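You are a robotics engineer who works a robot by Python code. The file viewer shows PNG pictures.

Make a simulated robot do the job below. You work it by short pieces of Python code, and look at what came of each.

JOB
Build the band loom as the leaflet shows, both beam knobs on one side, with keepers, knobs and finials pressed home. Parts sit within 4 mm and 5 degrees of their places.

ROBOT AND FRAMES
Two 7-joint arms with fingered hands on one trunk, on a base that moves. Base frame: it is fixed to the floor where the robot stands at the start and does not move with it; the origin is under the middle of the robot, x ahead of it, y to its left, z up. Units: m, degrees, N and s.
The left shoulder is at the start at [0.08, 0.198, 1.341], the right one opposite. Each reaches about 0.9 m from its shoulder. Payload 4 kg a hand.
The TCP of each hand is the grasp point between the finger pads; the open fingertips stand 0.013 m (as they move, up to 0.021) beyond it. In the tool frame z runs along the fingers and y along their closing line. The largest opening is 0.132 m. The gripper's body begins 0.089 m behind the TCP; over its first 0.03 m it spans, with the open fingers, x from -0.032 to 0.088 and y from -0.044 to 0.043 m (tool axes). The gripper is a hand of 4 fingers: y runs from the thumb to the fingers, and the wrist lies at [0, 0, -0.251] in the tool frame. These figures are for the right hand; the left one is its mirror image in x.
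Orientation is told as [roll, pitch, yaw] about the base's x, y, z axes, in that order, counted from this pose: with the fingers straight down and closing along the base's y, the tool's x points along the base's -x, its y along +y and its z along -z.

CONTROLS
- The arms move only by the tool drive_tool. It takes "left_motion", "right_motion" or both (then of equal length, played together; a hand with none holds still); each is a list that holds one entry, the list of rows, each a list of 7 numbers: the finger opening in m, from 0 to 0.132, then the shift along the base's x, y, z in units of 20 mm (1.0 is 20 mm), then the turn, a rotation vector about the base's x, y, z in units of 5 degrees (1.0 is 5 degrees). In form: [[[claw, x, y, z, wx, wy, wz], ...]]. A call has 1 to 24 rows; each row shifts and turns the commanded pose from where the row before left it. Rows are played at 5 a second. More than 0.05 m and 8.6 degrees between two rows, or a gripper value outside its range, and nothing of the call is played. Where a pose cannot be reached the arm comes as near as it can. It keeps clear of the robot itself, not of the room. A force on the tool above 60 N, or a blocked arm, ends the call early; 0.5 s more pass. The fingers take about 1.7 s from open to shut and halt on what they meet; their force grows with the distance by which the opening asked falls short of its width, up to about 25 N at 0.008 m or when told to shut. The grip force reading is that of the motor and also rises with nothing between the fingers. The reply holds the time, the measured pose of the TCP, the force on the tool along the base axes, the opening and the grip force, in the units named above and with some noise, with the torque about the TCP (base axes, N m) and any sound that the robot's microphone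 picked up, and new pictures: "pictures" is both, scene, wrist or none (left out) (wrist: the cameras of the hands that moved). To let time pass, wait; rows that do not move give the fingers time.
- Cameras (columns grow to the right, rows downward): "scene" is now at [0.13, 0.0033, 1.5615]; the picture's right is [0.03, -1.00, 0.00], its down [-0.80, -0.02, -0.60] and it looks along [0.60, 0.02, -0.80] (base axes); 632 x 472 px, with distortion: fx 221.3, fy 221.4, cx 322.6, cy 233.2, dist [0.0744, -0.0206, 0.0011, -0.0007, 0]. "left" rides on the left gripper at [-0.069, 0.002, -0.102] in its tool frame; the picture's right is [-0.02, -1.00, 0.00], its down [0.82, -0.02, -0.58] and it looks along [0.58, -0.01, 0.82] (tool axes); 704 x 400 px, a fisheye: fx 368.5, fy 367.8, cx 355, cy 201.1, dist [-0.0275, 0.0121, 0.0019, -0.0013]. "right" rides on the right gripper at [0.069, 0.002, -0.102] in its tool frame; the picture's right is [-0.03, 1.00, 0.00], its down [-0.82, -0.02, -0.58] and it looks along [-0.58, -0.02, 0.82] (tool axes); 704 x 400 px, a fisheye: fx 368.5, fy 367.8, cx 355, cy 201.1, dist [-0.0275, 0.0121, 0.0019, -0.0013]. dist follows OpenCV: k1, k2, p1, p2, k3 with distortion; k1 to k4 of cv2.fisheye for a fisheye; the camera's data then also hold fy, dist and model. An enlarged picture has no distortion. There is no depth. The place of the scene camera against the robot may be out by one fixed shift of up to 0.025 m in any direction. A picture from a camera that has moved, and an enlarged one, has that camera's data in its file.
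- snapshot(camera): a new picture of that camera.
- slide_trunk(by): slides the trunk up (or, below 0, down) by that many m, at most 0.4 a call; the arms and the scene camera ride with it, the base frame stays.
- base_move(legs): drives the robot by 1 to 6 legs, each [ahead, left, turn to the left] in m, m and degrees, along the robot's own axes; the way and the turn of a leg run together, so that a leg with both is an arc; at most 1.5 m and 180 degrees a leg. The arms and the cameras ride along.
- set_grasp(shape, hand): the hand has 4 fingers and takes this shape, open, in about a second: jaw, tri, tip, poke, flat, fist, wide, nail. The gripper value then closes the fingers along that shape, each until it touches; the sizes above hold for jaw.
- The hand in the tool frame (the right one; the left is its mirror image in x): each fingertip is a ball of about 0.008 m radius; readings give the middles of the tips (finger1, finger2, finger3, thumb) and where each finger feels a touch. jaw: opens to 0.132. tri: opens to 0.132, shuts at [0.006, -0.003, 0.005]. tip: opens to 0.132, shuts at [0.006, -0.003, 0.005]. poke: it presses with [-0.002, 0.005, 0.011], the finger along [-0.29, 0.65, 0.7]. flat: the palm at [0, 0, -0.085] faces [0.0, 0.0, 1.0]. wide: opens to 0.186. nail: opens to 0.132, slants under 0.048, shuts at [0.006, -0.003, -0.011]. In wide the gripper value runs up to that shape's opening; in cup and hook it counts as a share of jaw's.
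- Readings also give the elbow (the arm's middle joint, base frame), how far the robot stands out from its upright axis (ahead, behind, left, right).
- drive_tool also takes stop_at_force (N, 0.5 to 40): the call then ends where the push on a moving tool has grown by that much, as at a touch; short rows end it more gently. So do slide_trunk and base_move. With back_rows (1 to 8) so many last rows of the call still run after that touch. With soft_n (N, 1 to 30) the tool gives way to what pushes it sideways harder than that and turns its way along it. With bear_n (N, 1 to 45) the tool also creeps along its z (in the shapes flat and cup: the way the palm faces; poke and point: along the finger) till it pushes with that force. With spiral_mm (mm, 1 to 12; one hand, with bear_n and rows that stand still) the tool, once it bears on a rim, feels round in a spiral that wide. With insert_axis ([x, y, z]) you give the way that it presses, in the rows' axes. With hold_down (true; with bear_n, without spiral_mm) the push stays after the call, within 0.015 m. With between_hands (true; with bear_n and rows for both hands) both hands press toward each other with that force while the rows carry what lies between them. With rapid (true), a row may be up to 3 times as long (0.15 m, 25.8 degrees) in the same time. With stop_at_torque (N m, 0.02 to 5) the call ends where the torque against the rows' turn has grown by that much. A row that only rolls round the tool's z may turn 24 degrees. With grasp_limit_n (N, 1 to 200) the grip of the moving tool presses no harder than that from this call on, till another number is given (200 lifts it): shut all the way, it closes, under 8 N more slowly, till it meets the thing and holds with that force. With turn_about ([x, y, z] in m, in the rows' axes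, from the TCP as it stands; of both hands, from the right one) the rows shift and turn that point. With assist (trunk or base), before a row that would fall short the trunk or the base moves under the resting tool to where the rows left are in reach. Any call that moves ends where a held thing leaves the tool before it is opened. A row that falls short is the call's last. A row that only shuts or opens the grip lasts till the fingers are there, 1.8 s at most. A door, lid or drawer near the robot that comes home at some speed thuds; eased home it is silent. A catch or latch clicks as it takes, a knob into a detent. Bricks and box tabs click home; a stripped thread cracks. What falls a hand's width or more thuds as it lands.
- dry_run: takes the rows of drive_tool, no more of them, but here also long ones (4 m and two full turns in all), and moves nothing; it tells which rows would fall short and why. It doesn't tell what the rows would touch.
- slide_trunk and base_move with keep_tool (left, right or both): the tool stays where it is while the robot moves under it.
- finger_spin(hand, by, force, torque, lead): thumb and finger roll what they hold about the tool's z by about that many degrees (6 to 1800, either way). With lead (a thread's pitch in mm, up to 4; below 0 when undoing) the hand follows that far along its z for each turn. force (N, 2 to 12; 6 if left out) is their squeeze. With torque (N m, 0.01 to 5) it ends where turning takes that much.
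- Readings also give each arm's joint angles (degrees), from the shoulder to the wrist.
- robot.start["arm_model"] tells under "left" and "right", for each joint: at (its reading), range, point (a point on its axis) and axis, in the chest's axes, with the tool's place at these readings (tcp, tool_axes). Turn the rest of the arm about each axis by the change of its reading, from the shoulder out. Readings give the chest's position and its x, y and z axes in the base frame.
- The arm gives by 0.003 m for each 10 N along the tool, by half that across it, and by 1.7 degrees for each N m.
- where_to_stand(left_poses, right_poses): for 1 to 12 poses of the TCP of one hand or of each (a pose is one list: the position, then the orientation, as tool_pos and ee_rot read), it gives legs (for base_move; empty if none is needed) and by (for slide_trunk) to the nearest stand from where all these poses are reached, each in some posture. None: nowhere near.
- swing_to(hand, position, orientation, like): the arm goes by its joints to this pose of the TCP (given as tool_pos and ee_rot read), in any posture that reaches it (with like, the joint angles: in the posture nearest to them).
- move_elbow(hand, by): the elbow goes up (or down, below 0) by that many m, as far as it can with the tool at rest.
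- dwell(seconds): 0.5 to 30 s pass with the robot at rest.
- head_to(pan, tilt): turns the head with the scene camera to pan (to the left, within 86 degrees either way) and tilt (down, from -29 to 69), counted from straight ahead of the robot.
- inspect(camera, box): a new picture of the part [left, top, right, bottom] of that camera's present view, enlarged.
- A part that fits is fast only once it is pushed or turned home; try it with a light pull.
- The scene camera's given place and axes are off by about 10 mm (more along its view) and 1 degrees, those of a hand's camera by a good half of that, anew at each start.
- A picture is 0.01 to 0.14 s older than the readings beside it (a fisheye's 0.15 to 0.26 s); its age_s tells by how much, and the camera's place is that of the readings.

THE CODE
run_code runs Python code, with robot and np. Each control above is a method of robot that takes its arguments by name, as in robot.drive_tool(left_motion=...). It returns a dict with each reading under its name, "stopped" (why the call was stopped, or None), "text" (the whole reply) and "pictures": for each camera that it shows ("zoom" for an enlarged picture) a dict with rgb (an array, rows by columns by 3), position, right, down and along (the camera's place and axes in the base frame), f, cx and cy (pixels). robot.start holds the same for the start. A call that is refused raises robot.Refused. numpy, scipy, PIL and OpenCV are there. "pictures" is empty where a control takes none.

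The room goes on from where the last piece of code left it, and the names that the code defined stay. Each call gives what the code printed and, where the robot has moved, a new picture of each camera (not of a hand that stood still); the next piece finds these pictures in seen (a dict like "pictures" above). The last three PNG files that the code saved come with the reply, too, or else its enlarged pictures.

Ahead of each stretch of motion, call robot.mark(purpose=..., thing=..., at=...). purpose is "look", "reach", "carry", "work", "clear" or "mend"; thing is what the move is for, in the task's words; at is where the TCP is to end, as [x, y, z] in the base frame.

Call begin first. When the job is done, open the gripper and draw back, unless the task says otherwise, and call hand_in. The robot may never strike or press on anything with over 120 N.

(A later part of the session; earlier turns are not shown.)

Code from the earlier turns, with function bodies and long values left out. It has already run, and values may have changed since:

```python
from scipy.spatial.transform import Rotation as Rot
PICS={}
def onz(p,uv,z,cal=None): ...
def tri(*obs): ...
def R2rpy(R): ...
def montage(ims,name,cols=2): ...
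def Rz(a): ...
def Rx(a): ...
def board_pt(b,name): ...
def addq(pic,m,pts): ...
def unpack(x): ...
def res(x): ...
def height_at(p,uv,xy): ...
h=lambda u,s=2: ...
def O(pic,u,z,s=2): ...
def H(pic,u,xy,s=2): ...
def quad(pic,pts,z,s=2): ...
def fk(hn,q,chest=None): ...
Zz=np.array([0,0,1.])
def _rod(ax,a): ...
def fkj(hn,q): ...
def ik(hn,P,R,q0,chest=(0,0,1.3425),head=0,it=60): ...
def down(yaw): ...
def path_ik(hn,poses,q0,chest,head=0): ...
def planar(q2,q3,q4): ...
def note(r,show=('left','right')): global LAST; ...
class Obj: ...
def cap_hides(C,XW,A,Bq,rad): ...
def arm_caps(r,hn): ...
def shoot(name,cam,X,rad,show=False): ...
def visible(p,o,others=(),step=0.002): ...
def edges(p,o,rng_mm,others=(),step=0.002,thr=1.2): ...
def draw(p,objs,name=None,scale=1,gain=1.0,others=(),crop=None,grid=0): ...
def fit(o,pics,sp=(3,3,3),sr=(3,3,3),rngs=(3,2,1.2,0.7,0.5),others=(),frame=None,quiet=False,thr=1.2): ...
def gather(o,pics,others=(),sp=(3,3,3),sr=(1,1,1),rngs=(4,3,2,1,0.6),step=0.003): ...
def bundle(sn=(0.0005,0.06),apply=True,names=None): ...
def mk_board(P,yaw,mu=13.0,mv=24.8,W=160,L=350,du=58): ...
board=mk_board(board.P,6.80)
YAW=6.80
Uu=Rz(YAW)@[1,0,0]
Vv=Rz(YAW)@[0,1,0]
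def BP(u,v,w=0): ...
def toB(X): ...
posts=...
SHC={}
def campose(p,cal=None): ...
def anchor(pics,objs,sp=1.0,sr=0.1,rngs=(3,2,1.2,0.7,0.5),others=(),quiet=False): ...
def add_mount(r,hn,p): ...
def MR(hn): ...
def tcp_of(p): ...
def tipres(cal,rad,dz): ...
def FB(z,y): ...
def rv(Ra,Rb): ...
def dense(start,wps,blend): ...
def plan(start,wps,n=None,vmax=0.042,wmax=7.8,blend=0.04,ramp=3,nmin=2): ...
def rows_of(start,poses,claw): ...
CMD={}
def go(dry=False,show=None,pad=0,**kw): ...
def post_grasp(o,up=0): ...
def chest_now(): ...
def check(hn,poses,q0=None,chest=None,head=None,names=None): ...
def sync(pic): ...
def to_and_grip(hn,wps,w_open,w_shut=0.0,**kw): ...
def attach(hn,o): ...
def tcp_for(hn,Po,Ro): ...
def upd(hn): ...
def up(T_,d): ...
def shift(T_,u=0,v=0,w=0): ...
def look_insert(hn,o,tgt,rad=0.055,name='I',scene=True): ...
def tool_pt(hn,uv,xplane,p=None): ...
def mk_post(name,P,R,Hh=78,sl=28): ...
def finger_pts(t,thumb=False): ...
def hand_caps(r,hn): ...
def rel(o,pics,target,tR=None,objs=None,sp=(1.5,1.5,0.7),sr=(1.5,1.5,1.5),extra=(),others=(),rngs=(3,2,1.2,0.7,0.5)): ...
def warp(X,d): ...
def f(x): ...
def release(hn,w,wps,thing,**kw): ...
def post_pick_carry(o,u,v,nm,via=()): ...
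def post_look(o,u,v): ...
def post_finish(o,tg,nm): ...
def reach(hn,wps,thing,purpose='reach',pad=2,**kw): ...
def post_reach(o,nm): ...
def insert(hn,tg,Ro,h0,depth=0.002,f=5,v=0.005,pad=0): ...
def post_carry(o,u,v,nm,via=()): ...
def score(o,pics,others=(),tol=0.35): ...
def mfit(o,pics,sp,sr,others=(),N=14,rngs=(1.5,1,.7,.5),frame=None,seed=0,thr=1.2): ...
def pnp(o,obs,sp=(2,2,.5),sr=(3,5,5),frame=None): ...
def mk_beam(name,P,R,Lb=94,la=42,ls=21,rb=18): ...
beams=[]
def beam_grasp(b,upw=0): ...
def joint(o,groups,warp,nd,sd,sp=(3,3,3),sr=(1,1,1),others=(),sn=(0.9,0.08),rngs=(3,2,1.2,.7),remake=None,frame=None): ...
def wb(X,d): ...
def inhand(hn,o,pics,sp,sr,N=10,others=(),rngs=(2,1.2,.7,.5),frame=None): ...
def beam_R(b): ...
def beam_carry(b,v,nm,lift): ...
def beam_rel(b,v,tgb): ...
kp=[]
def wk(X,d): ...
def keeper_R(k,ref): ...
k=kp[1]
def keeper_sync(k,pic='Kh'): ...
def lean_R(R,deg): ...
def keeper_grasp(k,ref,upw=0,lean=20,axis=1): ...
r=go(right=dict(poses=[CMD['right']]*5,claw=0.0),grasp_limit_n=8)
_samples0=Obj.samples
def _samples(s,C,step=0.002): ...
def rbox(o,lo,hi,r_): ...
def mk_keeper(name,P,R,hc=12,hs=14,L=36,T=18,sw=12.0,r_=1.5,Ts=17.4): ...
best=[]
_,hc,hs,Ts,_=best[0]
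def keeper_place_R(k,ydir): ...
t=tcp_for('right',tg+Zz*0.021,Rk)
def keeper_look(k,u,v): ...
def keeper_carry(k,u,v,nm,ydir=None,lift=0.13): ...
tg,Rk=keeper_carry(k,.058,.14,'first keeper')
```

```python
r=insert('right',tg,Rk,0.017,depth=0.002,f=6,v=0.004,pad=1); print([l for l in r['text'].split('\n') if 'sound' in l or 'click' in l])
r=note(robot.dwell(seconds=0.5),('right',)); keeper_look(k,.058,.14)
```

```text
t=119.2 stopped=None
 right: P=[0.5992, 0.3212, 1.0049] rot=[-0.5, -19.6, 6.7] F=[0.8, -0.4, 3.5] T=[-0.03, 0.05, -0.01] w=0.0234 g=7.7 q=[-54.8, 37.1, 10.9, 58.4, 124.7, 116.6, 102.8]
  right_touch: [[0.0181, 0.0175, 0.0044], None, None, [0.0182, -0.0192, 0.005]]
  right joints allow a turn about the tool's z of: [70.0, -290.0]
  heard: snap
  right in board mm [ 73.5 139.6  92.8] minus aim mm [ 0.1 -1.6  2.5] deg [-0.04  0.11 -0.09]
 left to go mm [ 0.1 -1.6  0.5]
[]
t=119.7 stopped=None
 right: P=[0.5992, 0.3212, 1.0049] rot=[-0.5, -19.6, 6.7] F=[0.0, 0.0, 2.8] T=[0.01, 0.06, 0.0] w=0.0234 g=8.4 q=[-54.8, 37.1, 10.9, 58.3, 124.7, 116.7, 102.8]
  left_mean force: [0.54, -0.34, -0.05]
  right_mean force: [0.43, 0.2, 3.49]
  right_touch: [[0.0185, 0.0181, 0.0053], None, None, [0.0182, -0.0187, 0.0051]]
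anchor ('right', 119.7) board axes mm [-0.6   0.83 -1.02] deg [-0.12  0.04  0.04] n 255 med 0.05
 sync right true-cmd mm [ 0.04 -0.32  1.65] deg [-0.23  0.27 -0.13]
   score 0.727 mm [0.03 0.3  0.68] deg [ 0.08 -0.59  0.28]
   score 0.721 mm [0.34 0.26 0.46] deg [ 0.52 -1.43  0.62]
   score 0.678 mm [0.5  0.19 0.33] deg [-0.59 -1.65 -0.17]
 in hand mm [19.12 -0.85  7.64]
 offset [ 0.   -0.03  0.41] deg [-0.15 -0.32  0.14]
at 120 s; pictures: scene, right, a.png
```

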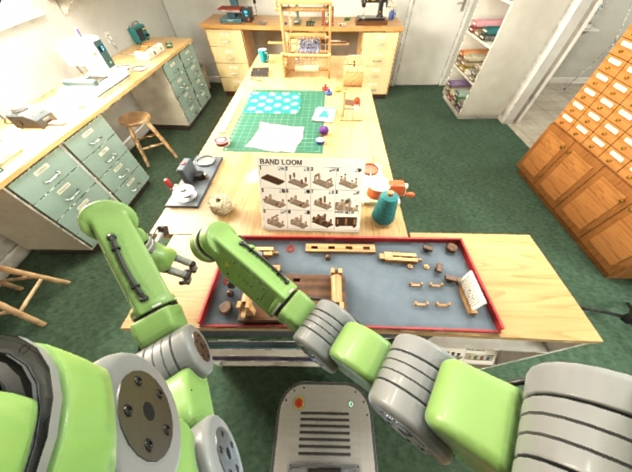

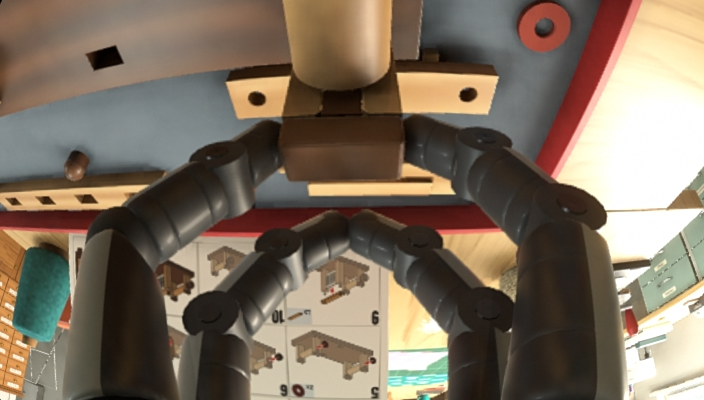

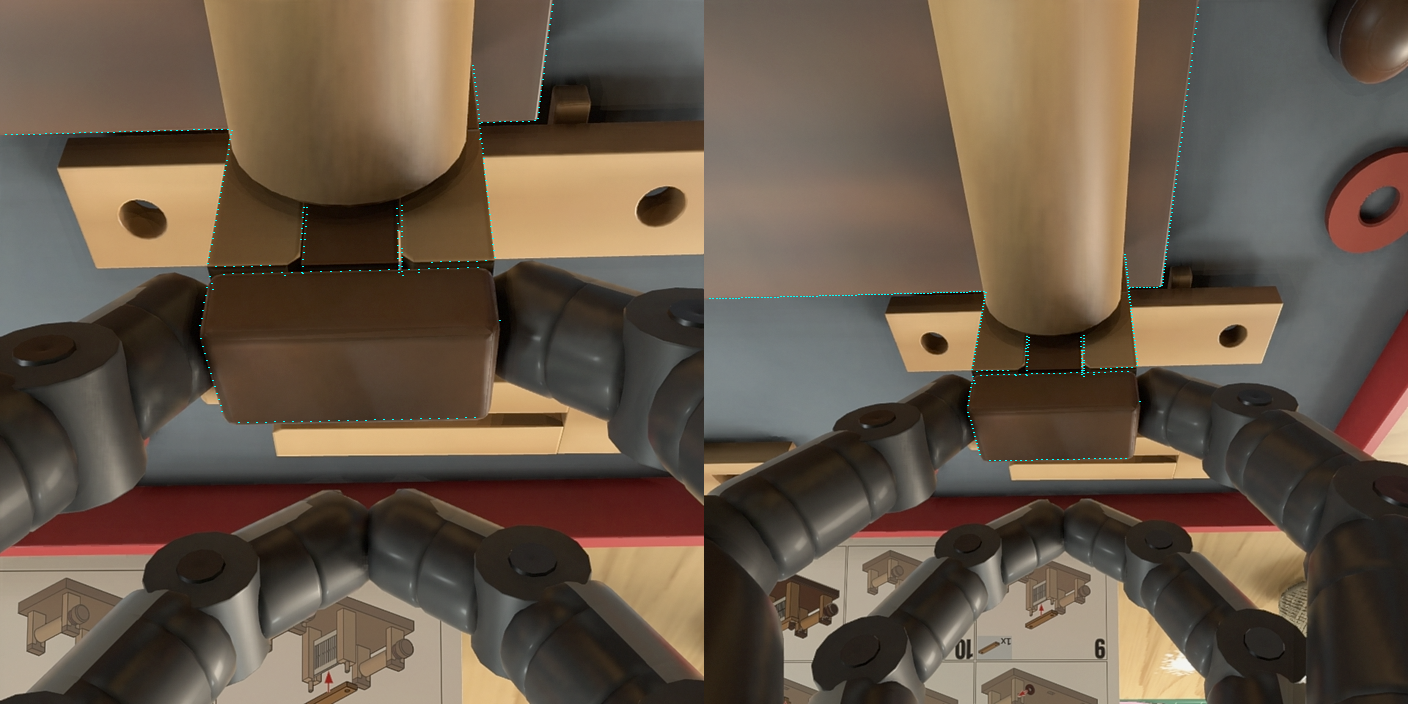

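```python
def keeper_done(k,tg,Rk,nm,w=0.048):
    k.P=tg.copy(); k.R=Rk.copy(); release('right',w,[shift(CMD['right'],w=0.035)],nm,vmax=0.025,ramp=1)
keeper_done(k,tg,Rk,'first keeper')
for q in (kp[0],kp[2],kp[3]): q.P=q.P+Zz*0.001
k=kp[2]; ref=-Uu; t=keeper_grasp(k,ref,0.04); print(R2rpy(t[1]))
mid=(BP(0.09,-0.36,0.13),Rot.from_rotvec(rv(t[1],CMD['right'][1])*0.25).as_matrix()@t[1])
go(dry=True,right=dict(wps=[mid,t,up(t,-0.04)],blend=[0.1,0.001]))
reach('right',[mid,t],'second keeper',blend=0.1,vmax=0.046)
shoot('Kh','right',k.P+Zz*0.003,0.035); draw('Kh',[k],'b.png',gain=1.3); keeper_sync(k); draw('Kh',[k],'a.png',gain=1.3)
```

```text
t=122.0 stopped=None
 right: P=[0.5988, 0.3207, 1.0387] rot=[-0.6, -19.6, 6.7] F=[-0.4, 0.6, -1.3] T=[0.02, 0.01, -0.03] w=0.0485 g=0.1 q=[-54.8, 36.6, 14.7, 59.7, 120.5, 123.7, 97.4]
  right joints allow a turn about the tool's z of: [70.0, -280.0]
  right in board mm [ 73.1 139.2 126.6] minus aim mm [-0.4 -1.7 -0.4] deg [ 0.09 -0.17  0.01]
[  0.     -20.      73.2036]
right rows 21 worst 0.1 end q [ 34.  20.  26.  50. 158. 122. -50.]
every row is in reach
right fingertips at the last pose, as now bent (base frame): [[0.695, -0.327, 0.905], [0.705, -0.295, 0.918], [0.766, -0.313, 0.918], [0.756, -0.345, 0.905]]
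t=126.8 stopped=None
 right: P=[0.7304, -0.3224, 0.9566] rot=[0.2, -20.1, 73.0] F=[0.3, -0.1, 0.3] T=[0.0, -0.01, -0.01] w=0.0485 g=0.1 q=[33.7, 18.3, 31.4, 52.5, 151.8, 132.8, -54.0]
  left_mean force: [0.19, -0.14, 0.13]
  right_mean force: [0.27, 0.16, -0.03]
  right joints allow a turn about the tool's z of: [230.0, -120.0]
  right in board mm [ 127.5 -515.    44.5] minus aim mm [ 0.4 -1.6 -1.5] deg [ 0.17  0.13 -0.14]
anchor ('right', 126.8) board axes mm [ 0.57 -2.33  0.23] deg [-0.05 -0.02 -0.02] n 72 med 0.11
k3: P=[ 0.7255 -0.3355  0.9011] moved mm [ 0.05  0.06 -0.11] deg [ 0.   -0.   -0.25] sd [0.13 0.19 0.26] [0.   0.   0.54] n=73 med=0.10
 sync right true-cmd mm [ 0.53 -3.02 -1.53] deg [ 0.24  0.24 -0.19]
at 127 s; pictures: scene, right, b.png, a.png
```

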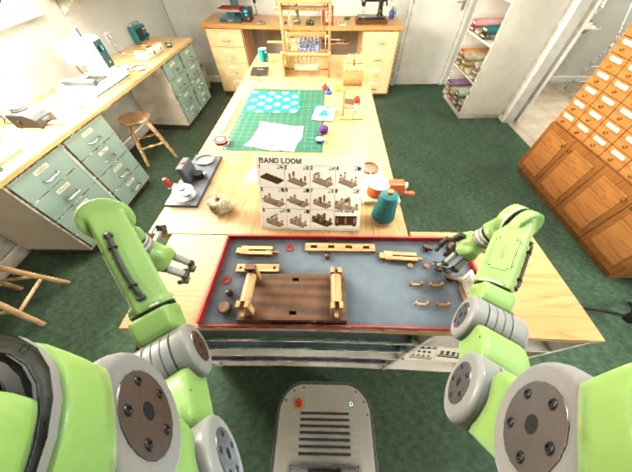

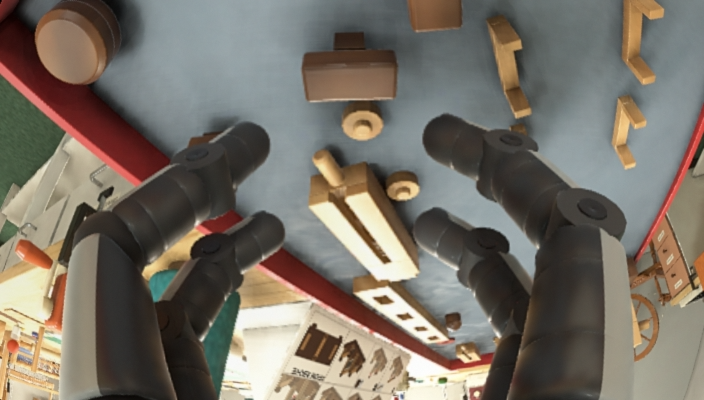

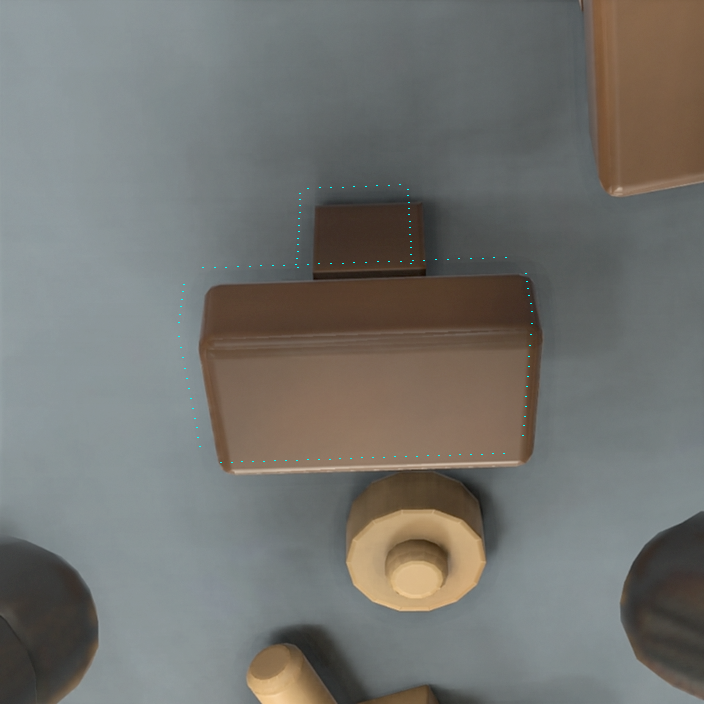

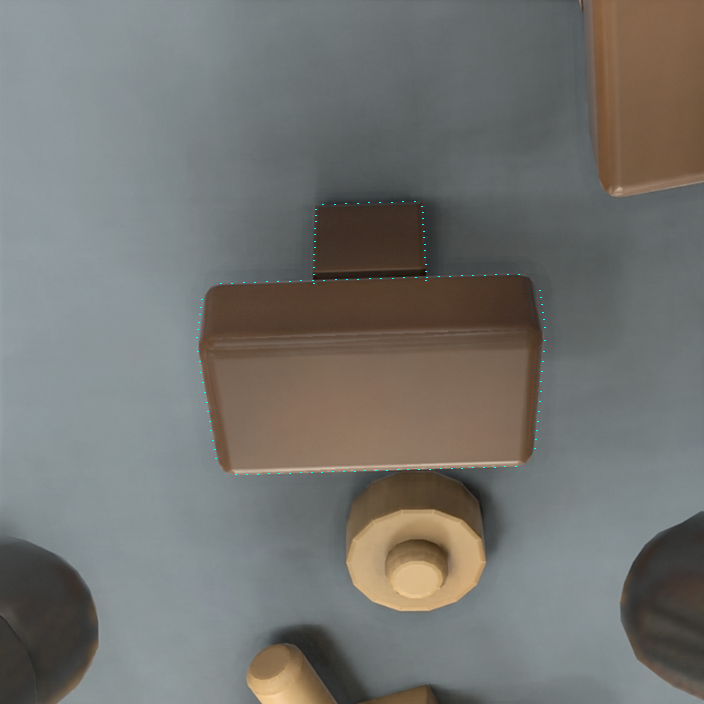

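```python
shoot('Rkn2','right',BP(.205,-.603,-.01),0.04)
def keeper_pick(k,nm,w,**kw):
    t=keeper_grasp(k,ref,**kw); robot.mark(purpose='reach',thing=nm,at=list(map(float,t[0])))
    r=go(right=to_and_grip('right',[t],w,vmax=0.018,ramp=1.5),grasp_limit_n=9,pad=5); print(r['right_fingertips'])
    shoot('Kh','right',k.P,0.033); inhand('right',k,['Kh'],(1.5,1.5,1.2),(.4,.4,2),N=6,rngs=(2,1,.6,.4)); draw('Kh',[k],'b.png',gain=1.3)
    return r['right_grip_force']>6 and r['right_touch'][0] is not None and r['right_touch'][3] is not None
if keeper_pick(k,'second keeper',0.048): tg,Rk=keeper_carry(k,-.058,.14,'second keeper')
```

```text
t=130.4 stopped=None
 right: P=[0.7299, -0.3179, 0.9182] rot=[-0.3, -20.0, 73.1] F=[0.2, -0.6, -1.6] T=[-0.03, 0.0, -0.03] w=0.0208 g=9.3 q=[33.3, 18.8, 26.2, 52.2, 156.8, 124.1, -50.1]
  left_mean force: [0.08, -0.03, 0.13]
  right_mean force: [-0.06, -0.1, 0.15]
  right_touch: [[0.0182, 0.0177, 0.0059], None, None, [0.0179, -0.0195, 0.0047]]
  right joints allow a turn about the tool's z of: [220.0, -120.0]
  right in board mm [ 127.5 -510.5    6.1] minus aim mm [0.3 2.9 0.2] deg [-0.11 -0.26  0.05]
[[0.0177, 0.0234, 0.0062], [-0.0184, 0.0057, 0.0051], [-0.0175, -0.0068, 0.0049], [0.0179, -0.0251, 0.0051]]
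   score 0.773 mm [ 0.27 -1.61 -0.85] deg [ 0.28  0.14 -0.14]
   score 0.749 mm [ 0.32 -1.57 -0.89] deg [ 0.14  0.07 -0.37]
   score 0.732 mm [ 0.42 -1.44 -1.06] deg [-0.1  -0.04 -0.58]
 in hand mm [21.79 -0.9  10.94]
t=136.1 stopped=None
 right: P=[0.4854, 0.3099, 1.0292] rot=[-0.4, -19.6, 7.4] F=[-0.3, -0.3, -0.4] T=[0.0, -0.02, 0.0] w=0.0221 g=8.8 q=[-65.9, 26.4, 14.1, 78.5, 105.6, 141.7, 92.0]
  left_mean force: [-0.21, -0.15, -0.03]
  right_mean force: [-0.01, -0.25, 0.06]
  right_touch: [[0.0173, 0.0167, 0.0045], None, None, [0.0179, -0.0184, 0.0048]]
  right joints allow a turn about the tool's z of: [80.0, -290.0]
  right in board mm [-40.8 141.9 117.1] minus aim mm [0.4 0.9 0.4] deg [-0.14  0.2   0.31]
anchor ('right', 136.1) board axes mm [ 0.29  1.67 -0.1 ] deg [0.06 0.09 0.17] n 589 med 0.1
 sync right true-cmd mm [-1.53  3.38  0.78] deg [-0.17  0.25  0.33]
   score 0.773 mm [ 0.09 -0.16  0.32] deg [ 0.41 -0.89  0.75]
   score 0.744 mm [-0.13 -0.18  0.51] deg [-0.61 -0.76 -0.03]
   score 0.744 mm [ 0.01 -0.16  0.38] deg [-0.24 -0.62  0.28]
 in hand mm [21.61 -1.06 10.67]
 offset [-1.51  3.07 22.18] deg [ 0.23 -0.64  1.08]
at 136 s; pictures: scene, right, b.png, a.png
```

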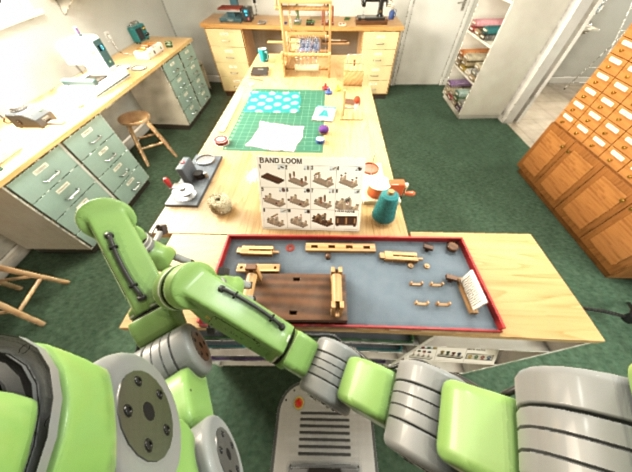

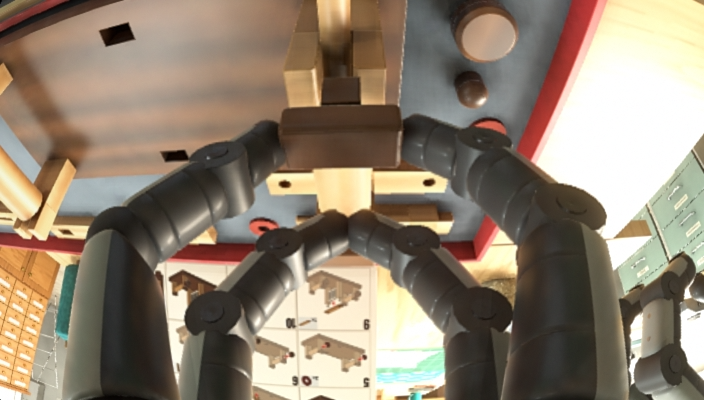

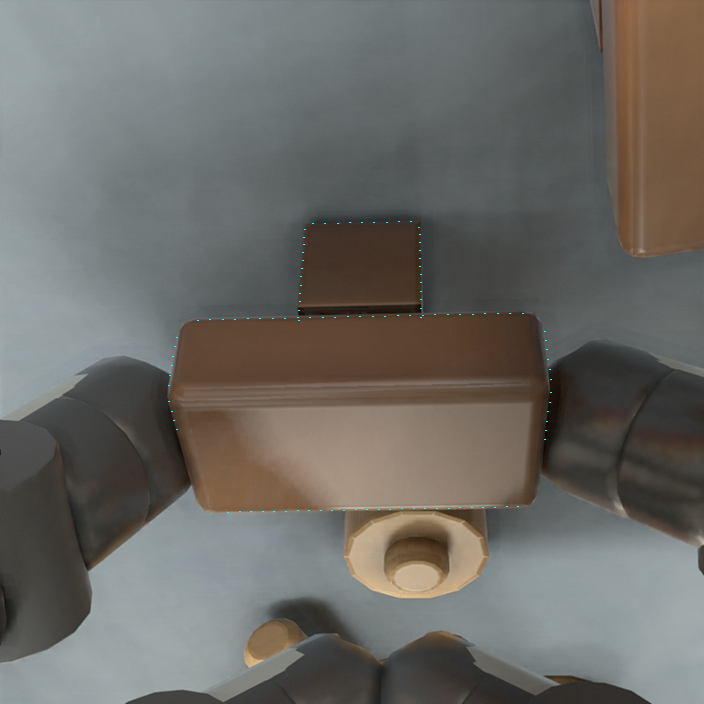

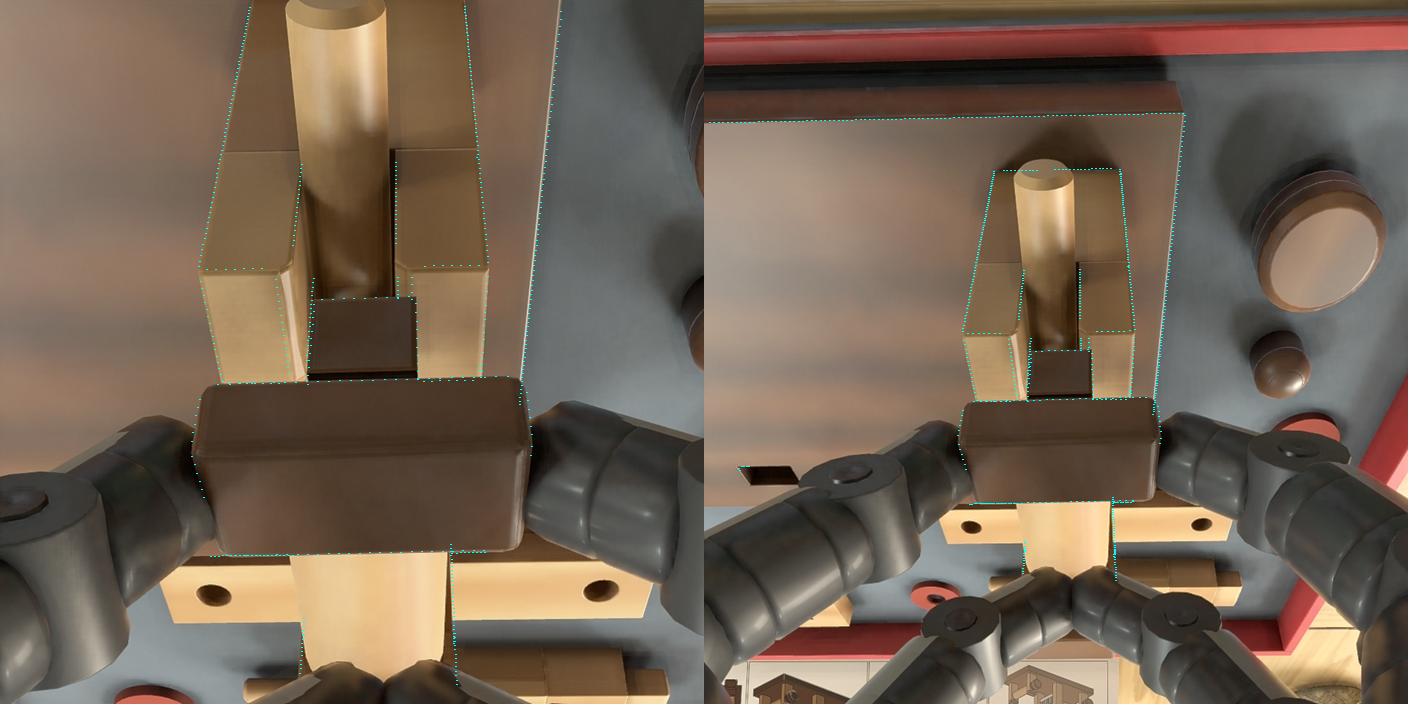

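```python
r=insert('right',tg,Rk,0.017,depth=0.003,f=7,v=0.004,pad=1)
if r.get('heard')=='snap':
    keeper_done(k,tg,Rk,'second keeper',w=0.048)
    k=kp[3]; ref=-Uu; t=keeper_grasp(k,ref,0.04,lean=15,axis=0); print(R2rpy(t[1]))
    mid=(BP(0.04,-0.36,0.13),Rot.from_rotvec(rv(t[1],CMD['right'][1])*0.25).as_matrix()@t[1])
    go(dry=True,right=dict(wps=[mid,t,up(t,-0.04)],blend=[0.1,0.001]))
    reach('right',[mid,t],'third keeper',blend=0.1,vmax=0.046,claw=0.03)
    shoot('Kh','right',k.P+Zz*0.003,0.035); draw('Kh',[k],'b.png',gain=1.3); keeper_sync(k); draw('Kh',[k],'a.png',gain=1.3)
```

```text
t=139.0 stopped=None
 right: P=[0.4857, 0.3081, 1.0066] rot=[-0.5, -19.1, 6.4] F=[0.4, 0.2, 5.8] T=[-0.01, 0.09, -0.01] w=0.022 g=9.6 q=[-65.3, 24.5, 13.5, 74.8, 113.9, 131.5, 101.9]
  right_touch: [[0.0176, 0.0176, 0.0053], None, None, [0.0179, -0.0192, 0.0044]]
  right joints allow a turn about the tool's z of: [0.0, -290.0]
  heard: snap
  right in board mm [-40.7 140.1  94.5] minus aim mm [ 0.3 -1.   2.4] deg [ 0.17 -0.2   0.03]
 left to go mm [ 0.4 -1.  -0.7]
t=142.0 stopped=None
 right: P=[0.4861, 0.3075, 1.0374] rot=[-0.6, -18.9, 6.3] F=[0.6, 1.0, -0.4] T=[-0.02, 0.03, 0.02] w=0.0481 g=0.0 q=[-65.4, 24.2, 17.8, 75.0, 108.2, 139.0, 95.2]
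  right joints allow a turn about the tool's z of: [80.0, -290.0]
  right in board mm [-40.4 139.4 125.3] minus aim mm [ 0.6 -1.6 -1.8] deg [ 0.08  0.   -0.11]
[  0.     -15.      82.4941]
right rows 21 worst 0.1 end q [ 36.  14.  32.  49. 150. 125. -64.]
every row is in reach
right fingertips at the last pose, as now bent (base frame): [[0.655, -0.363, 0.908], [0.659, -0.329, 0.917], [0.723, -0.338, 0.917], [0.718, -0.372, 0.908]]
t=147.0 stopped=None
 right: P=[0.6886, -0.3524, 0.9587] rot=[0.2, -15.1, 82.3] F=[0.4, -0.2, -0.4] T=[-0.01, 0.01, -0.01] w=0.0285 g=0.0 q=[36.2, 11.7, 38.9, 51.4, 143.0, 136.8, -69.8]
  left_mean force: [-0.11, -0.21, -0.14]
  right_mean force: [-0.06, 0.09, -0.19]
  right joints allow a turn about the tool's z of: [250.0, -110.0]
  right in board mm [  82.4 -539.8   46.6] minus aim mm [ 0.5 -2.1  0.8] deg [ 0.14  0.16 -0.14]
anchor ('right', 147.0) board axes mm [-0.69 -0.16 -0.37] deg [-0.01  0.02  0.  ] n 18 med 0.03
k4: P=[ 0.6859 -0.3665  0.9024] moved mm [ 0.14 -0.03  0.02] deg [ 0.   -0.    0.64] sd [0.14 0.25 0.27] [0.   0.   0.52] n=18 med=0.04
 sync right true-cmd mm [-1.89 -1.11  1.24] deg [ 0.07  0.09 -0.11]
at 147 s; pictures: scene, right, b.png, a.png
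```

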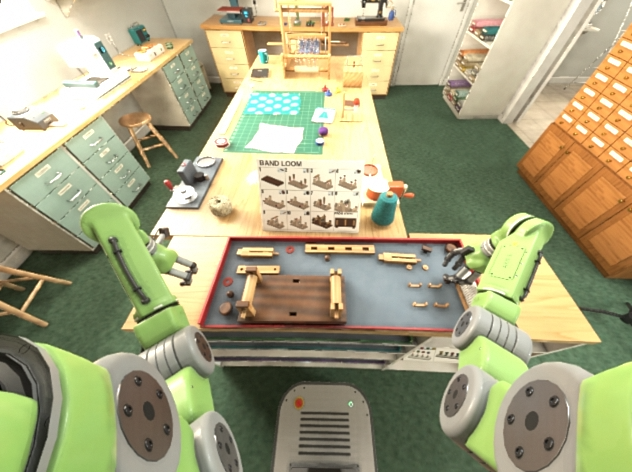

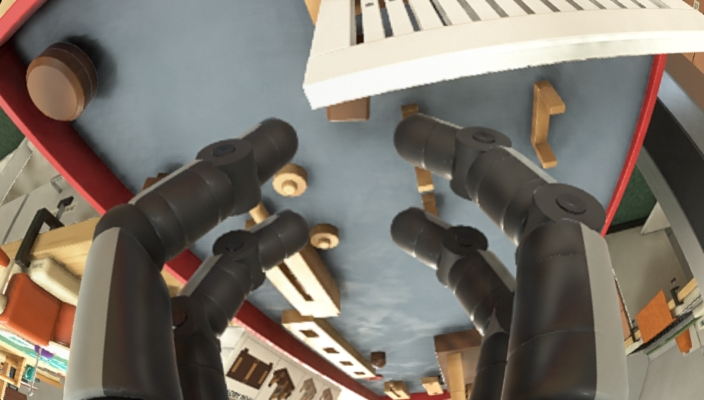

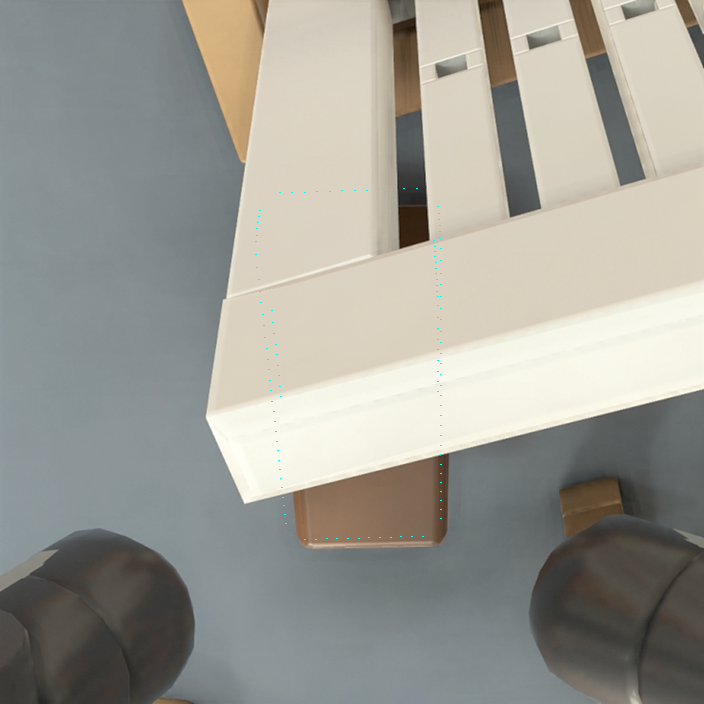

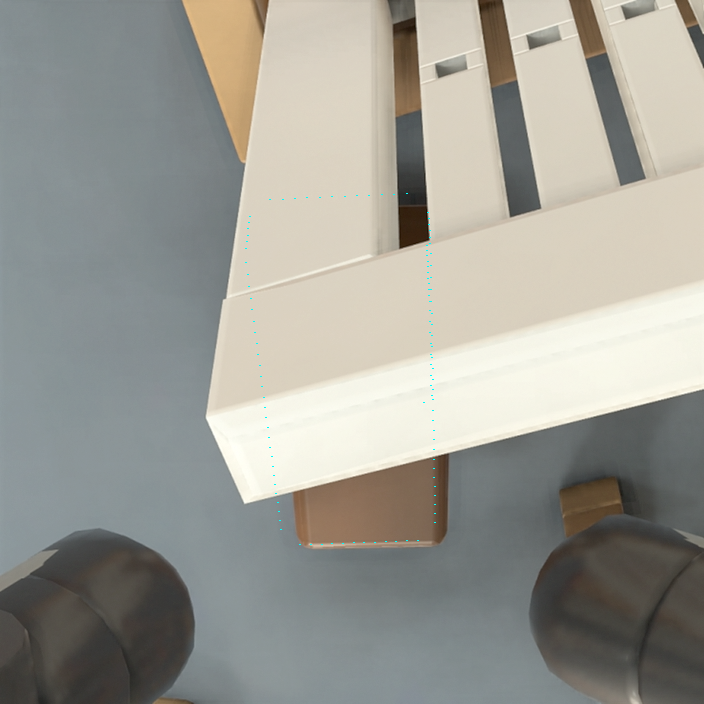

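```python
SHC[PICS['Kh']['shot']]=np.zeros(6); k.R=Rz(YAW-14.3+180); k.P=BP(0.0779,-0.5534,-0.0097)
print(k.R[:,0]@Uu,k.R[:,1]@Vv)
pnp(k,[('Kh',(-8.6,-17.6,10.6),(297,547)),('Kh',(8.6,-17.6,10.6),(447,545))],sp=(2,2,.3),sr=(0,0,.7)); CMD['right']=tcp_of('Kh')
for a,b_ in [((207,417),h((670,130))),((245,503),h((641,132)))]:
    X,e=tri(('Kh',a),('Sh',b_)); print(np.round(toB(X)*1000,1),e)
X,e=tri(('Rhd2',(238,800-704)),('Sh',h((914,560)))); print(np.round(toB(X)*1000,1),e)
def hand_pts(T_,hn='right',w=0.03,tips=None):
    sx=1 if hn=='right' else -1; out=[]; y=w/2+0.007
    for i,t in enumerate(tips if tips is not None else [(sx*.018,y,.005),(-sx*.018,y,.005),(-sx*.018,-y,.005),(sx*.018,-y,.005)]):
        f=finger_pts(np.array(t),i==3)
        for a,b_,r0,r1 in((f[0],f[1],.012,.013),(f[1],f[2],.012,.011),(f[2],f[3],.01,.008)): out+=[np.r_[a+(b_-a)*s,r0+(r1-r0)*s] for s in np.linspace(0,1,6)]
    out+=[np.r_[sx*x,y_,z,0] for x in np.linspace(-.032,.088,9) for y_ in((-.02,0,.02) if x>.04 else(-.044,0,.044)) for z in(-.089,-.119)]
    out+=[np.r_[0,0,z,.052] for z in(-.15,-.18,-.21,-.25)]
    out=np.array(out); return T_[0]+out[:,:3]@T_[1].T,out[:,3]
def sdf(o,XW):
    X=(XW-o.P)@o.R; d=np.full(len(X),9.)
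    for lo,hi in o.boxes: q=np.maximum(lo-X,X-hi); d=np.minimum(d,np.linalg.norm(np.maximum(q,0),axis=1)+np.minimum(q.max(1),0))
    for r_,z0,z1,xy in o.cyls: q=np.c_[np.linalg.norm(X[:,:2]-xy,axis=1)-r_,np.maximum(z0-X[:,2],X[:,2]-z1)]; d=np.minimum(d,np.linalg.norm(np.maximum(q,0),axis=1)+np.minimum(q.max(1),0))
    return d
def clear(T_,objs,hn='right',w=0.03,tips=None):
    X,r_=hand_pts(T_,hn,w,tips); return {o.name:round(1000*float((sdf(o,X)-r_).min()),1) for o in objs if (sdf(o,X)-r_).min()<0.03}
heddle=Obj('heddle',BP(0.0225,-0.5895,-0.0245),board.R).box((-53.5,-3,0),(53.5,3,86))
stand=Obj('stand',BP(0.0225,-0.5895,-0.0245),board.R).box((-61,-10.5,0),(61,10.5,16))
cr=Obj('cradles',BP(0.0225,-0.4645,-0.0245),board.R)
for a in(-37.5,37.5):
    for c in(-35,35): cr.box((a-4.5,c-23,0),(a+4.5,c-17,22)).box((a-4.5,c+17,0),(a+4.5,c+23,22))
for ln in(15,10,5): print(ln,clear(keeper_grasp(k,ref,0,lean=ln,axis=0),[heddle,stand,cr]))
draw('Kh',[k,heddle,cr],'a.png')
```

```text
-0.9690157314068696 -0.9690157314068696
 pnp moved mm [-0.82  1.28  0.16] deg [ 0.    0.   -0.44] res [ 1.8  0.5 -1.9 -0.7]
[  74.5 -590.2   60.8] [np.float64(0.2), np.float64(0.2)]
[  74.6 -584.3   60.7] [np.float64(0.2), np.float64(0.2)]
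[ -32.1 -591.    58.7] [np.float64(0.6), np.float64(0.6)]
15 {'heddle': 13.4, 'stand': 18.5, 'cradles': 1.1}
10 {'heddle': 19.5, 'stand': 18.5, 'cradles': -1.2}
5 {'heddle': 25.1, 'stand': 18.5, 'cradles': -2.8}
at 147 s; pictures: a.png
```

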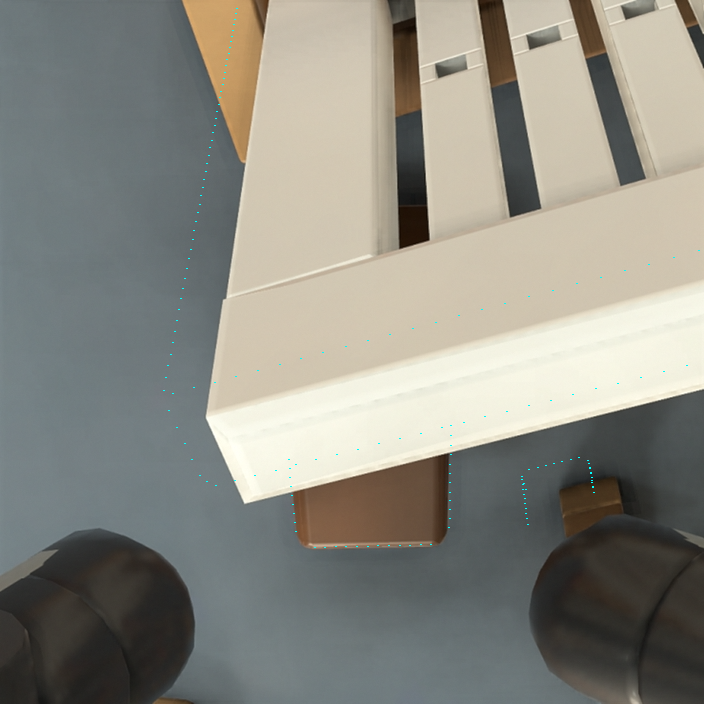

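```python
ok=keeper_pick(k,'third keeper',0.03,lean=18,axis=0); print(ok)
```

```text
t=150.1 stopped=None
 right: P=[0.6886, -0.3513, 0.9184] rot=[-0.3, -18.0, 82.2] F=[1.2, 0.1, 0.1] T=[-0.01, -0.03, 0.01] w=0.008 g=9.5 q=[37.5, 14.9, 30.6, 51.3, 150.6, 129.4, -66.7]
  left_mean force: [-0.03, 0.03, -0.23]
  right_mean force: [-0.06, -0.14, 0.1]
  right_touch: [[0.0191, 0.0098, 0.0051], None, None, [0.0183, -0.0082, 0.0055]]
  right joints allow a turn about the tool's z of: [240.0, -110.0]
  right in board mm [  82.6 -538.7    6.3] minus aim mm [ 1.5 -1.8 -0.5] deg [-0.07 -0.28  0.04]
[[0.018, 0.0166, 0.0052], [-0.0175, 0.0056, 0.0043], [-0.0184, -0.0053, 0.0039], [0.0183, -0.0125, 0.0052]]
   score 0.519 mm [ 2.57 -0.17 -0.49] deg [-0.25 -0.11  1.42]
   score 0.509 mm [ 2.63  0.11 -0.73] deg [-0.33 -0.16  1.4 ]
   score 0.507 mm [ 2.49 -0.51  0.03] deg [-0.   -0.    1.43]
 in hand mm [19.7  -2.53 11.3 ]
True
at 150 s; pictures: scene, right, b.png
```

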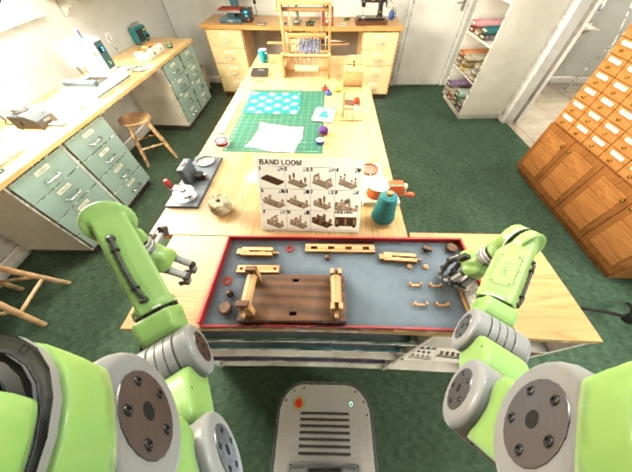

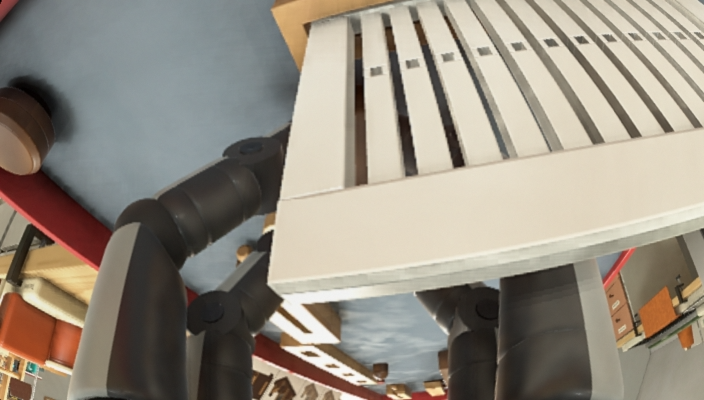

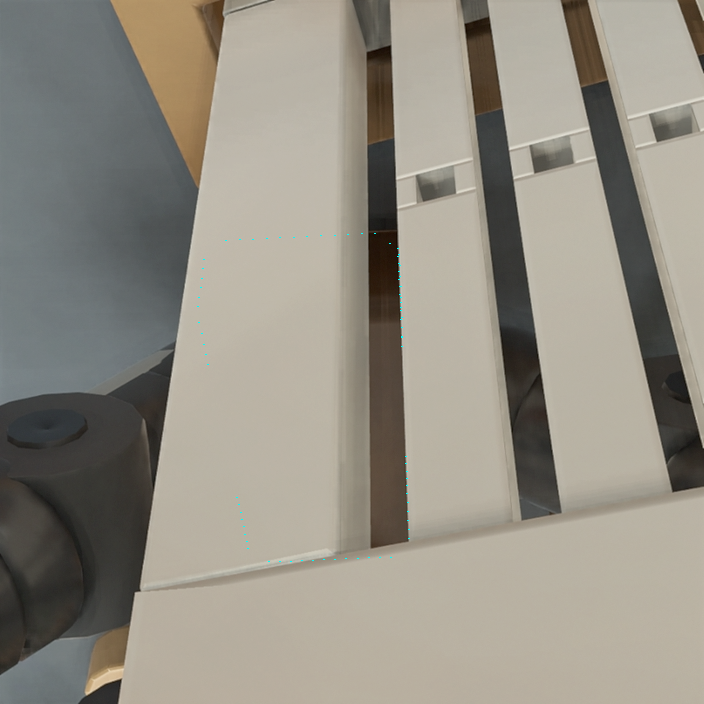

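```python
P,R=CMD['right']; k.P=P+R@np.array([0.0198,0.0008,0.011]); k.R=Rz(YAW-14.7+180); attach('right',k)
Rk=keeper_place_R(k,-Uu); t=tcp_for('right',BP(-.058,-.14,.078)+Zz*0.021,Rk); print(R2rpy(t[1])); print(clear(up(t,-0.021),beams+posts,w=0.03))
go(dry=True,right=dict(wps=[up(CMD['right'],0.13),up(t,0.02),t,up(t,-0.021)],blend=[0.07,0.03,0.001]))
tg,Rk=keeper_carry(k,-.058,-.14,'third keeper',ydir=-Uu)
```

```text
in hand mm [19.8  0.8 11. ]
[  0.     -18.      96.7737]
{'beam2': 4.3, 'post4': 7.1}
right rows 17 worst 0.1 end q [-22. -25.  44. 103. 136. 151. -32.]
every row is in reach
right fingertips at the last pose, as now bent (base frame): [[0.488, 0.026, 0.995], [0.494, 0.061, 1.007], [0.505, 0.062, 1.007], [0.517, 0.029, 0.995]]
t=154.6 stopped=None
 right: P=[0.4998, 0.0432, 1.025] rot=[0.0, -18.1, 96.5] F=[0.1, -0.1, -1.0] T=[0.01, 0.02, 0.03] w=0.008 g=8.9 q=[-21.4, -29.6, 51.5, 99.2, 137.4, 148.9, -31.1]
  left_mean force: [-0.09, 0.04, 0.16]
  right_mean force: [-0.16, -0.07, -0.5]
  right_touch: [[0.0179, 0.01, 0.005], None, None, [0.0185, -0.0078, 0.0047]]
  right joints allow a turn about the tool's z of: [210.0, -150.0]
  right in board mm [ -58.1 -124.6  112.9] minus aim mm [-0.9 -0.  -2.7] deg [ 0.1  -0.   -0.27]
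anchor ('right', 154.6) board axes mm [ 1.25 -1.27 -0.23] deg [ 0.02 -0.01  0.08] n 511 med 0.08
 sync right true-cmd mm [ 0.05 -1.23 -1.96] deg [ 0.03  0.   -0.06]
   score 0.707 mm [-0.05  0.29 -0.54] deg [-0.5  -1.03 -0.35]
   score 0.669 mm [-0.41  0.27 -0.64] deg [ 0.65 -0.39  0.72]
   score 0.667 mm [-0.21 -0.09 -0.31] deg [ 0.07 -0.16 -0.26]
 in hand mm [19.69  0.85 11.6 ]
 offset [-0.01 -0.94 18.49] deg [-0.47 -1.03 -0.41]
at 155 s; pictures: scene, right, a.png
```

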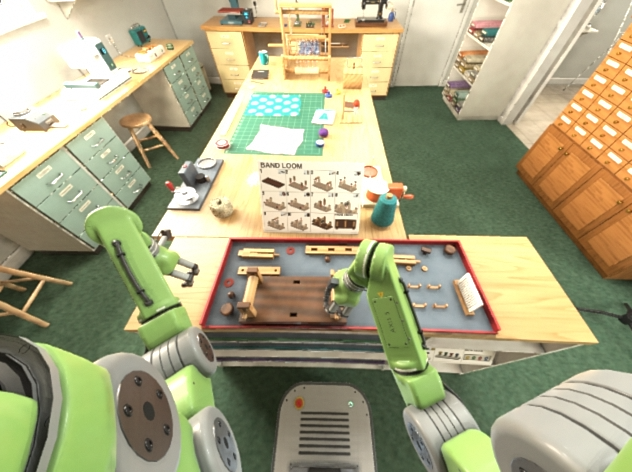

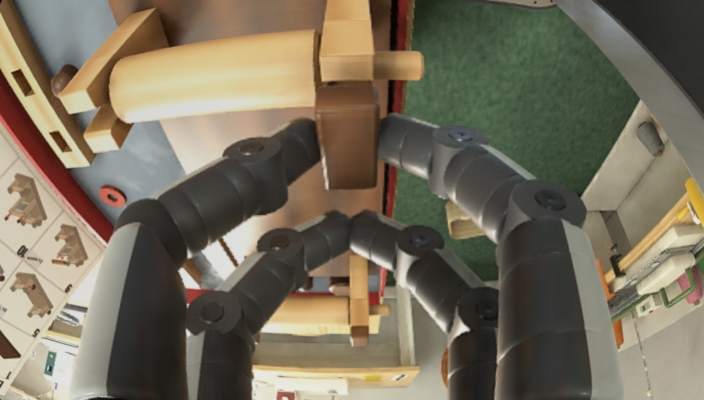

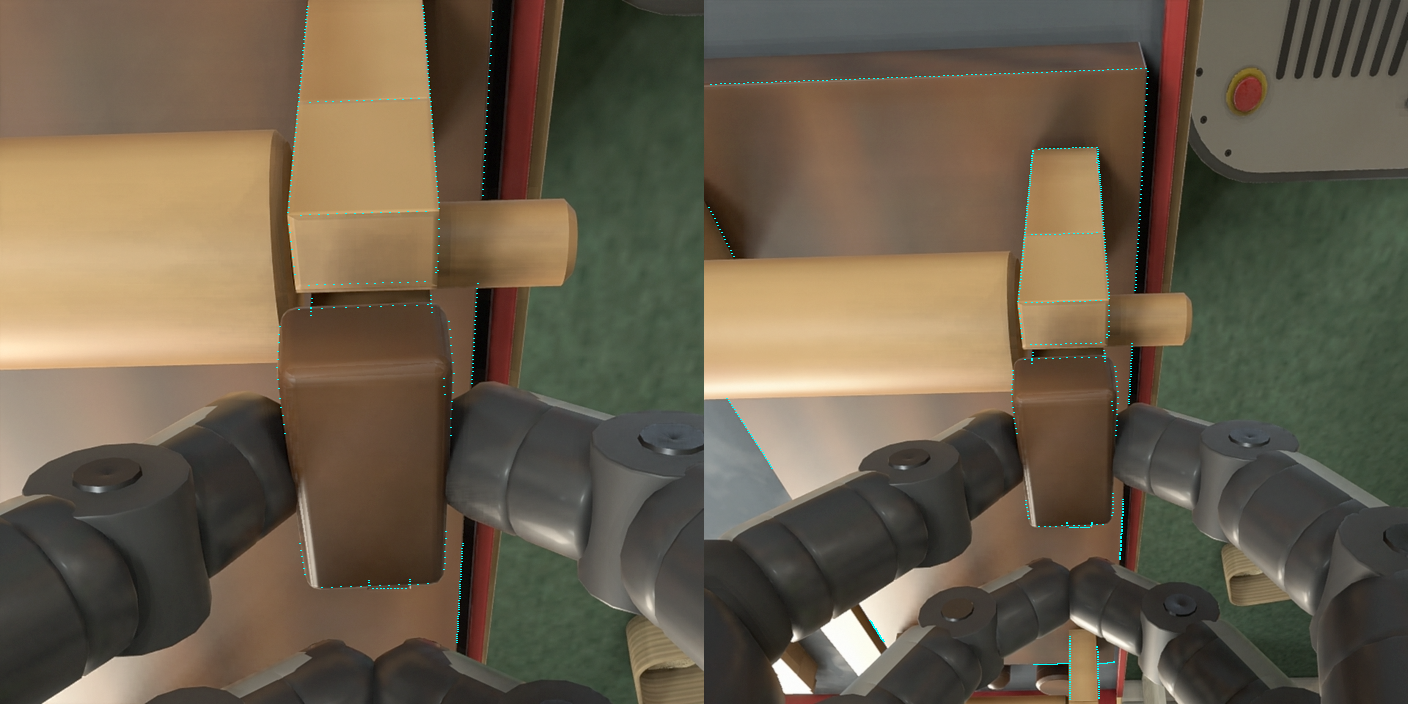

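```python
print('axle end',toB(onz('Kh',(577,241),board.P[2]+0.0605))*1000,toB(onz('Kh',(567,198),board.P[2]+0.0535))*1000,toB(onz('Kh',(567,285),board.P[2]+0.0585))*1000,'barrel',toB(onz('Kh',(268,250),board.P[2]+0.0705))*1000)
PICS['AxR']=PICS['Kh']
r=insert('right',tg,Rk,0.016,depth=0.003,f=7,v=0.004,pad=1)
if r.get('heard')=='snap':
    keeper_done(k,tg,Rk,'third keeper',w=0.032)
    k=kp[0]; ref=Vv; t=keeper_grasp(k,ref,0.04,lean=30); print(R2rpy(t[1]))
    wall=Obj('wall',BP(0.244,-0.645,-0.0245),board.R).box((0,-8,0),(8,930,27)).box((-260,-8,0),(0,0,27))
    print(clear(up(t,-0.04),[wall],w=0.046))
    mid=(BP(0.10,-0.33,0.125),Rot.from_rotvec(rv(t[1],CMD['right'][1])*0.4).as_matrix()@t[1])
    go(dry=True,right=dict(wps=[mid,t,up(t,-0.04)],blend=[0.1,0.001]))
    reach('right',[mid,t],'fourth keeper',blend=0.1,vmax=0.046,claw=0.046)
    shoot('Kh','right',k.P+Zz*0.003,0.035); draw('Kh',[k],'b.png',gain=1.3); keeper_sync(k); draw('Kh',[k],'a.png',gain=1.3)
```

```text
axle end [ -87.7643 -142.4842   60.5   ] [ -86.8917 -144.9799   53.5   ] [ -87.6607 -133.9787   58.5   ] barrel [ -45.1284 -148.7757   70.5   ]
t=156.7 stopped=stopped in row 8 (right hand): the force on the tool changed by as much as was asked; the commanded pose now lies on the row's line, as far along as the tool got
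 right: P=[0.5009, 0.0442, 1.0077] rot=[1.1, -18.4, 96.7] F=[-0.6, 0.5, 3.2] T=[-0.07, 0.04, -0.01] w=0.0081 g=8.8 q=[-20.8, -27.6, 47.8, 98.4, 140.7, 145.7, -29.7]
  right_touch: [[0.0177, 0.0104, 0.0043], None, None, [0.018, -0.0091, 0.0052]]
  right joints allow a turn about the tool's z of: [210.0, -150.0]
  heard: snap
  stopped in row 8 (right hand): the force on the tool changed by as much as was asked; the commanded pose now lies on the row's line, as far along as the tool got
  right in board mm [ -56.9 -123.8   95.6] minus aim mm [0.  1.2 3.3] deg [-0.1   0.01 -0.07]
 left to go mm [-0.   1.2  0.4]
t=158.9 stopped=None
 right: P=[0.5029, 0.0443, 1.0409] rot=[1.0, -18.5, 96.6] F=[-0.1, -0.1, -0.1] T=[-0.05, -0.01, -0.01] w=0.0326 g=0.1 q=[-20.8, -30.5, 56.8, 96.0, 134.0, 154.4, -35.5]
  right joints allow a turn about the tool's z of: [210.0, -150.0]
  right in board mm [ -54.9 -123.9  128.8] minus aim mm [ 2.  -0.1 -1.8] deg [ 0.1  -0.1  -0.13]
[  0.     -30.     -16.7425]
{'wall': 3.0}
right rows 19 worst 0.1 end q [ 20.  17.   9.  72. 155.  81.  71.]
every row is in reach
right fingertips at the last pose, as now bent (base frame): [[0.818, -0.285, 0.907], [0.848, -0.294, 0.925], [0.834, -0.34, 0.925], [0.804, -0.33, 0.907]]
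t=163.3 stopped=None
 right: P=[0.8225, -0.3124, 0.9601] rot=[-0.1, -30.1, -16.4] F=[-0.5, -0.6, 1.2] T=[0.02, -0.03, -0.01] w=0.0472 g=0.0 q=[19.6, 15.3, 13.6, 76.0, 152.1, 89.1, 67.3]
  left_mean force: [-0.4, -0.04, -0.12]
  right_mean force: [-0.01, -0.43, -0.36]
  right joints allow a turn about the tool's z of: [100.0, -240.0]
  right in board mm [ 220.1 -516.    48. ] minus aim mm [ 0.3 -0.7 -0.9] deg [-0.12 -0.06  0.29]
anchor ('right', 163.3) board axes mm [-0.07 -0.19  0.76] deg [-0.01 -0.01 -0.  ] n 73 med 0.06
k1: P=[ 0.8094 -0.3079  0.9015] moved mm [ 0.03 -0.02 -0.04] deg [-0.   -0.   -0.04] sd [0.2  0.12 0.23] [0.   0.   0.46] n=73 med=0.07
 sync right true-cmd mm [-1.12 -0.53 -0.15] deg [0.1  0.02 0.28]
at 163 s; pictures: scene, right, b.png, a.png
```

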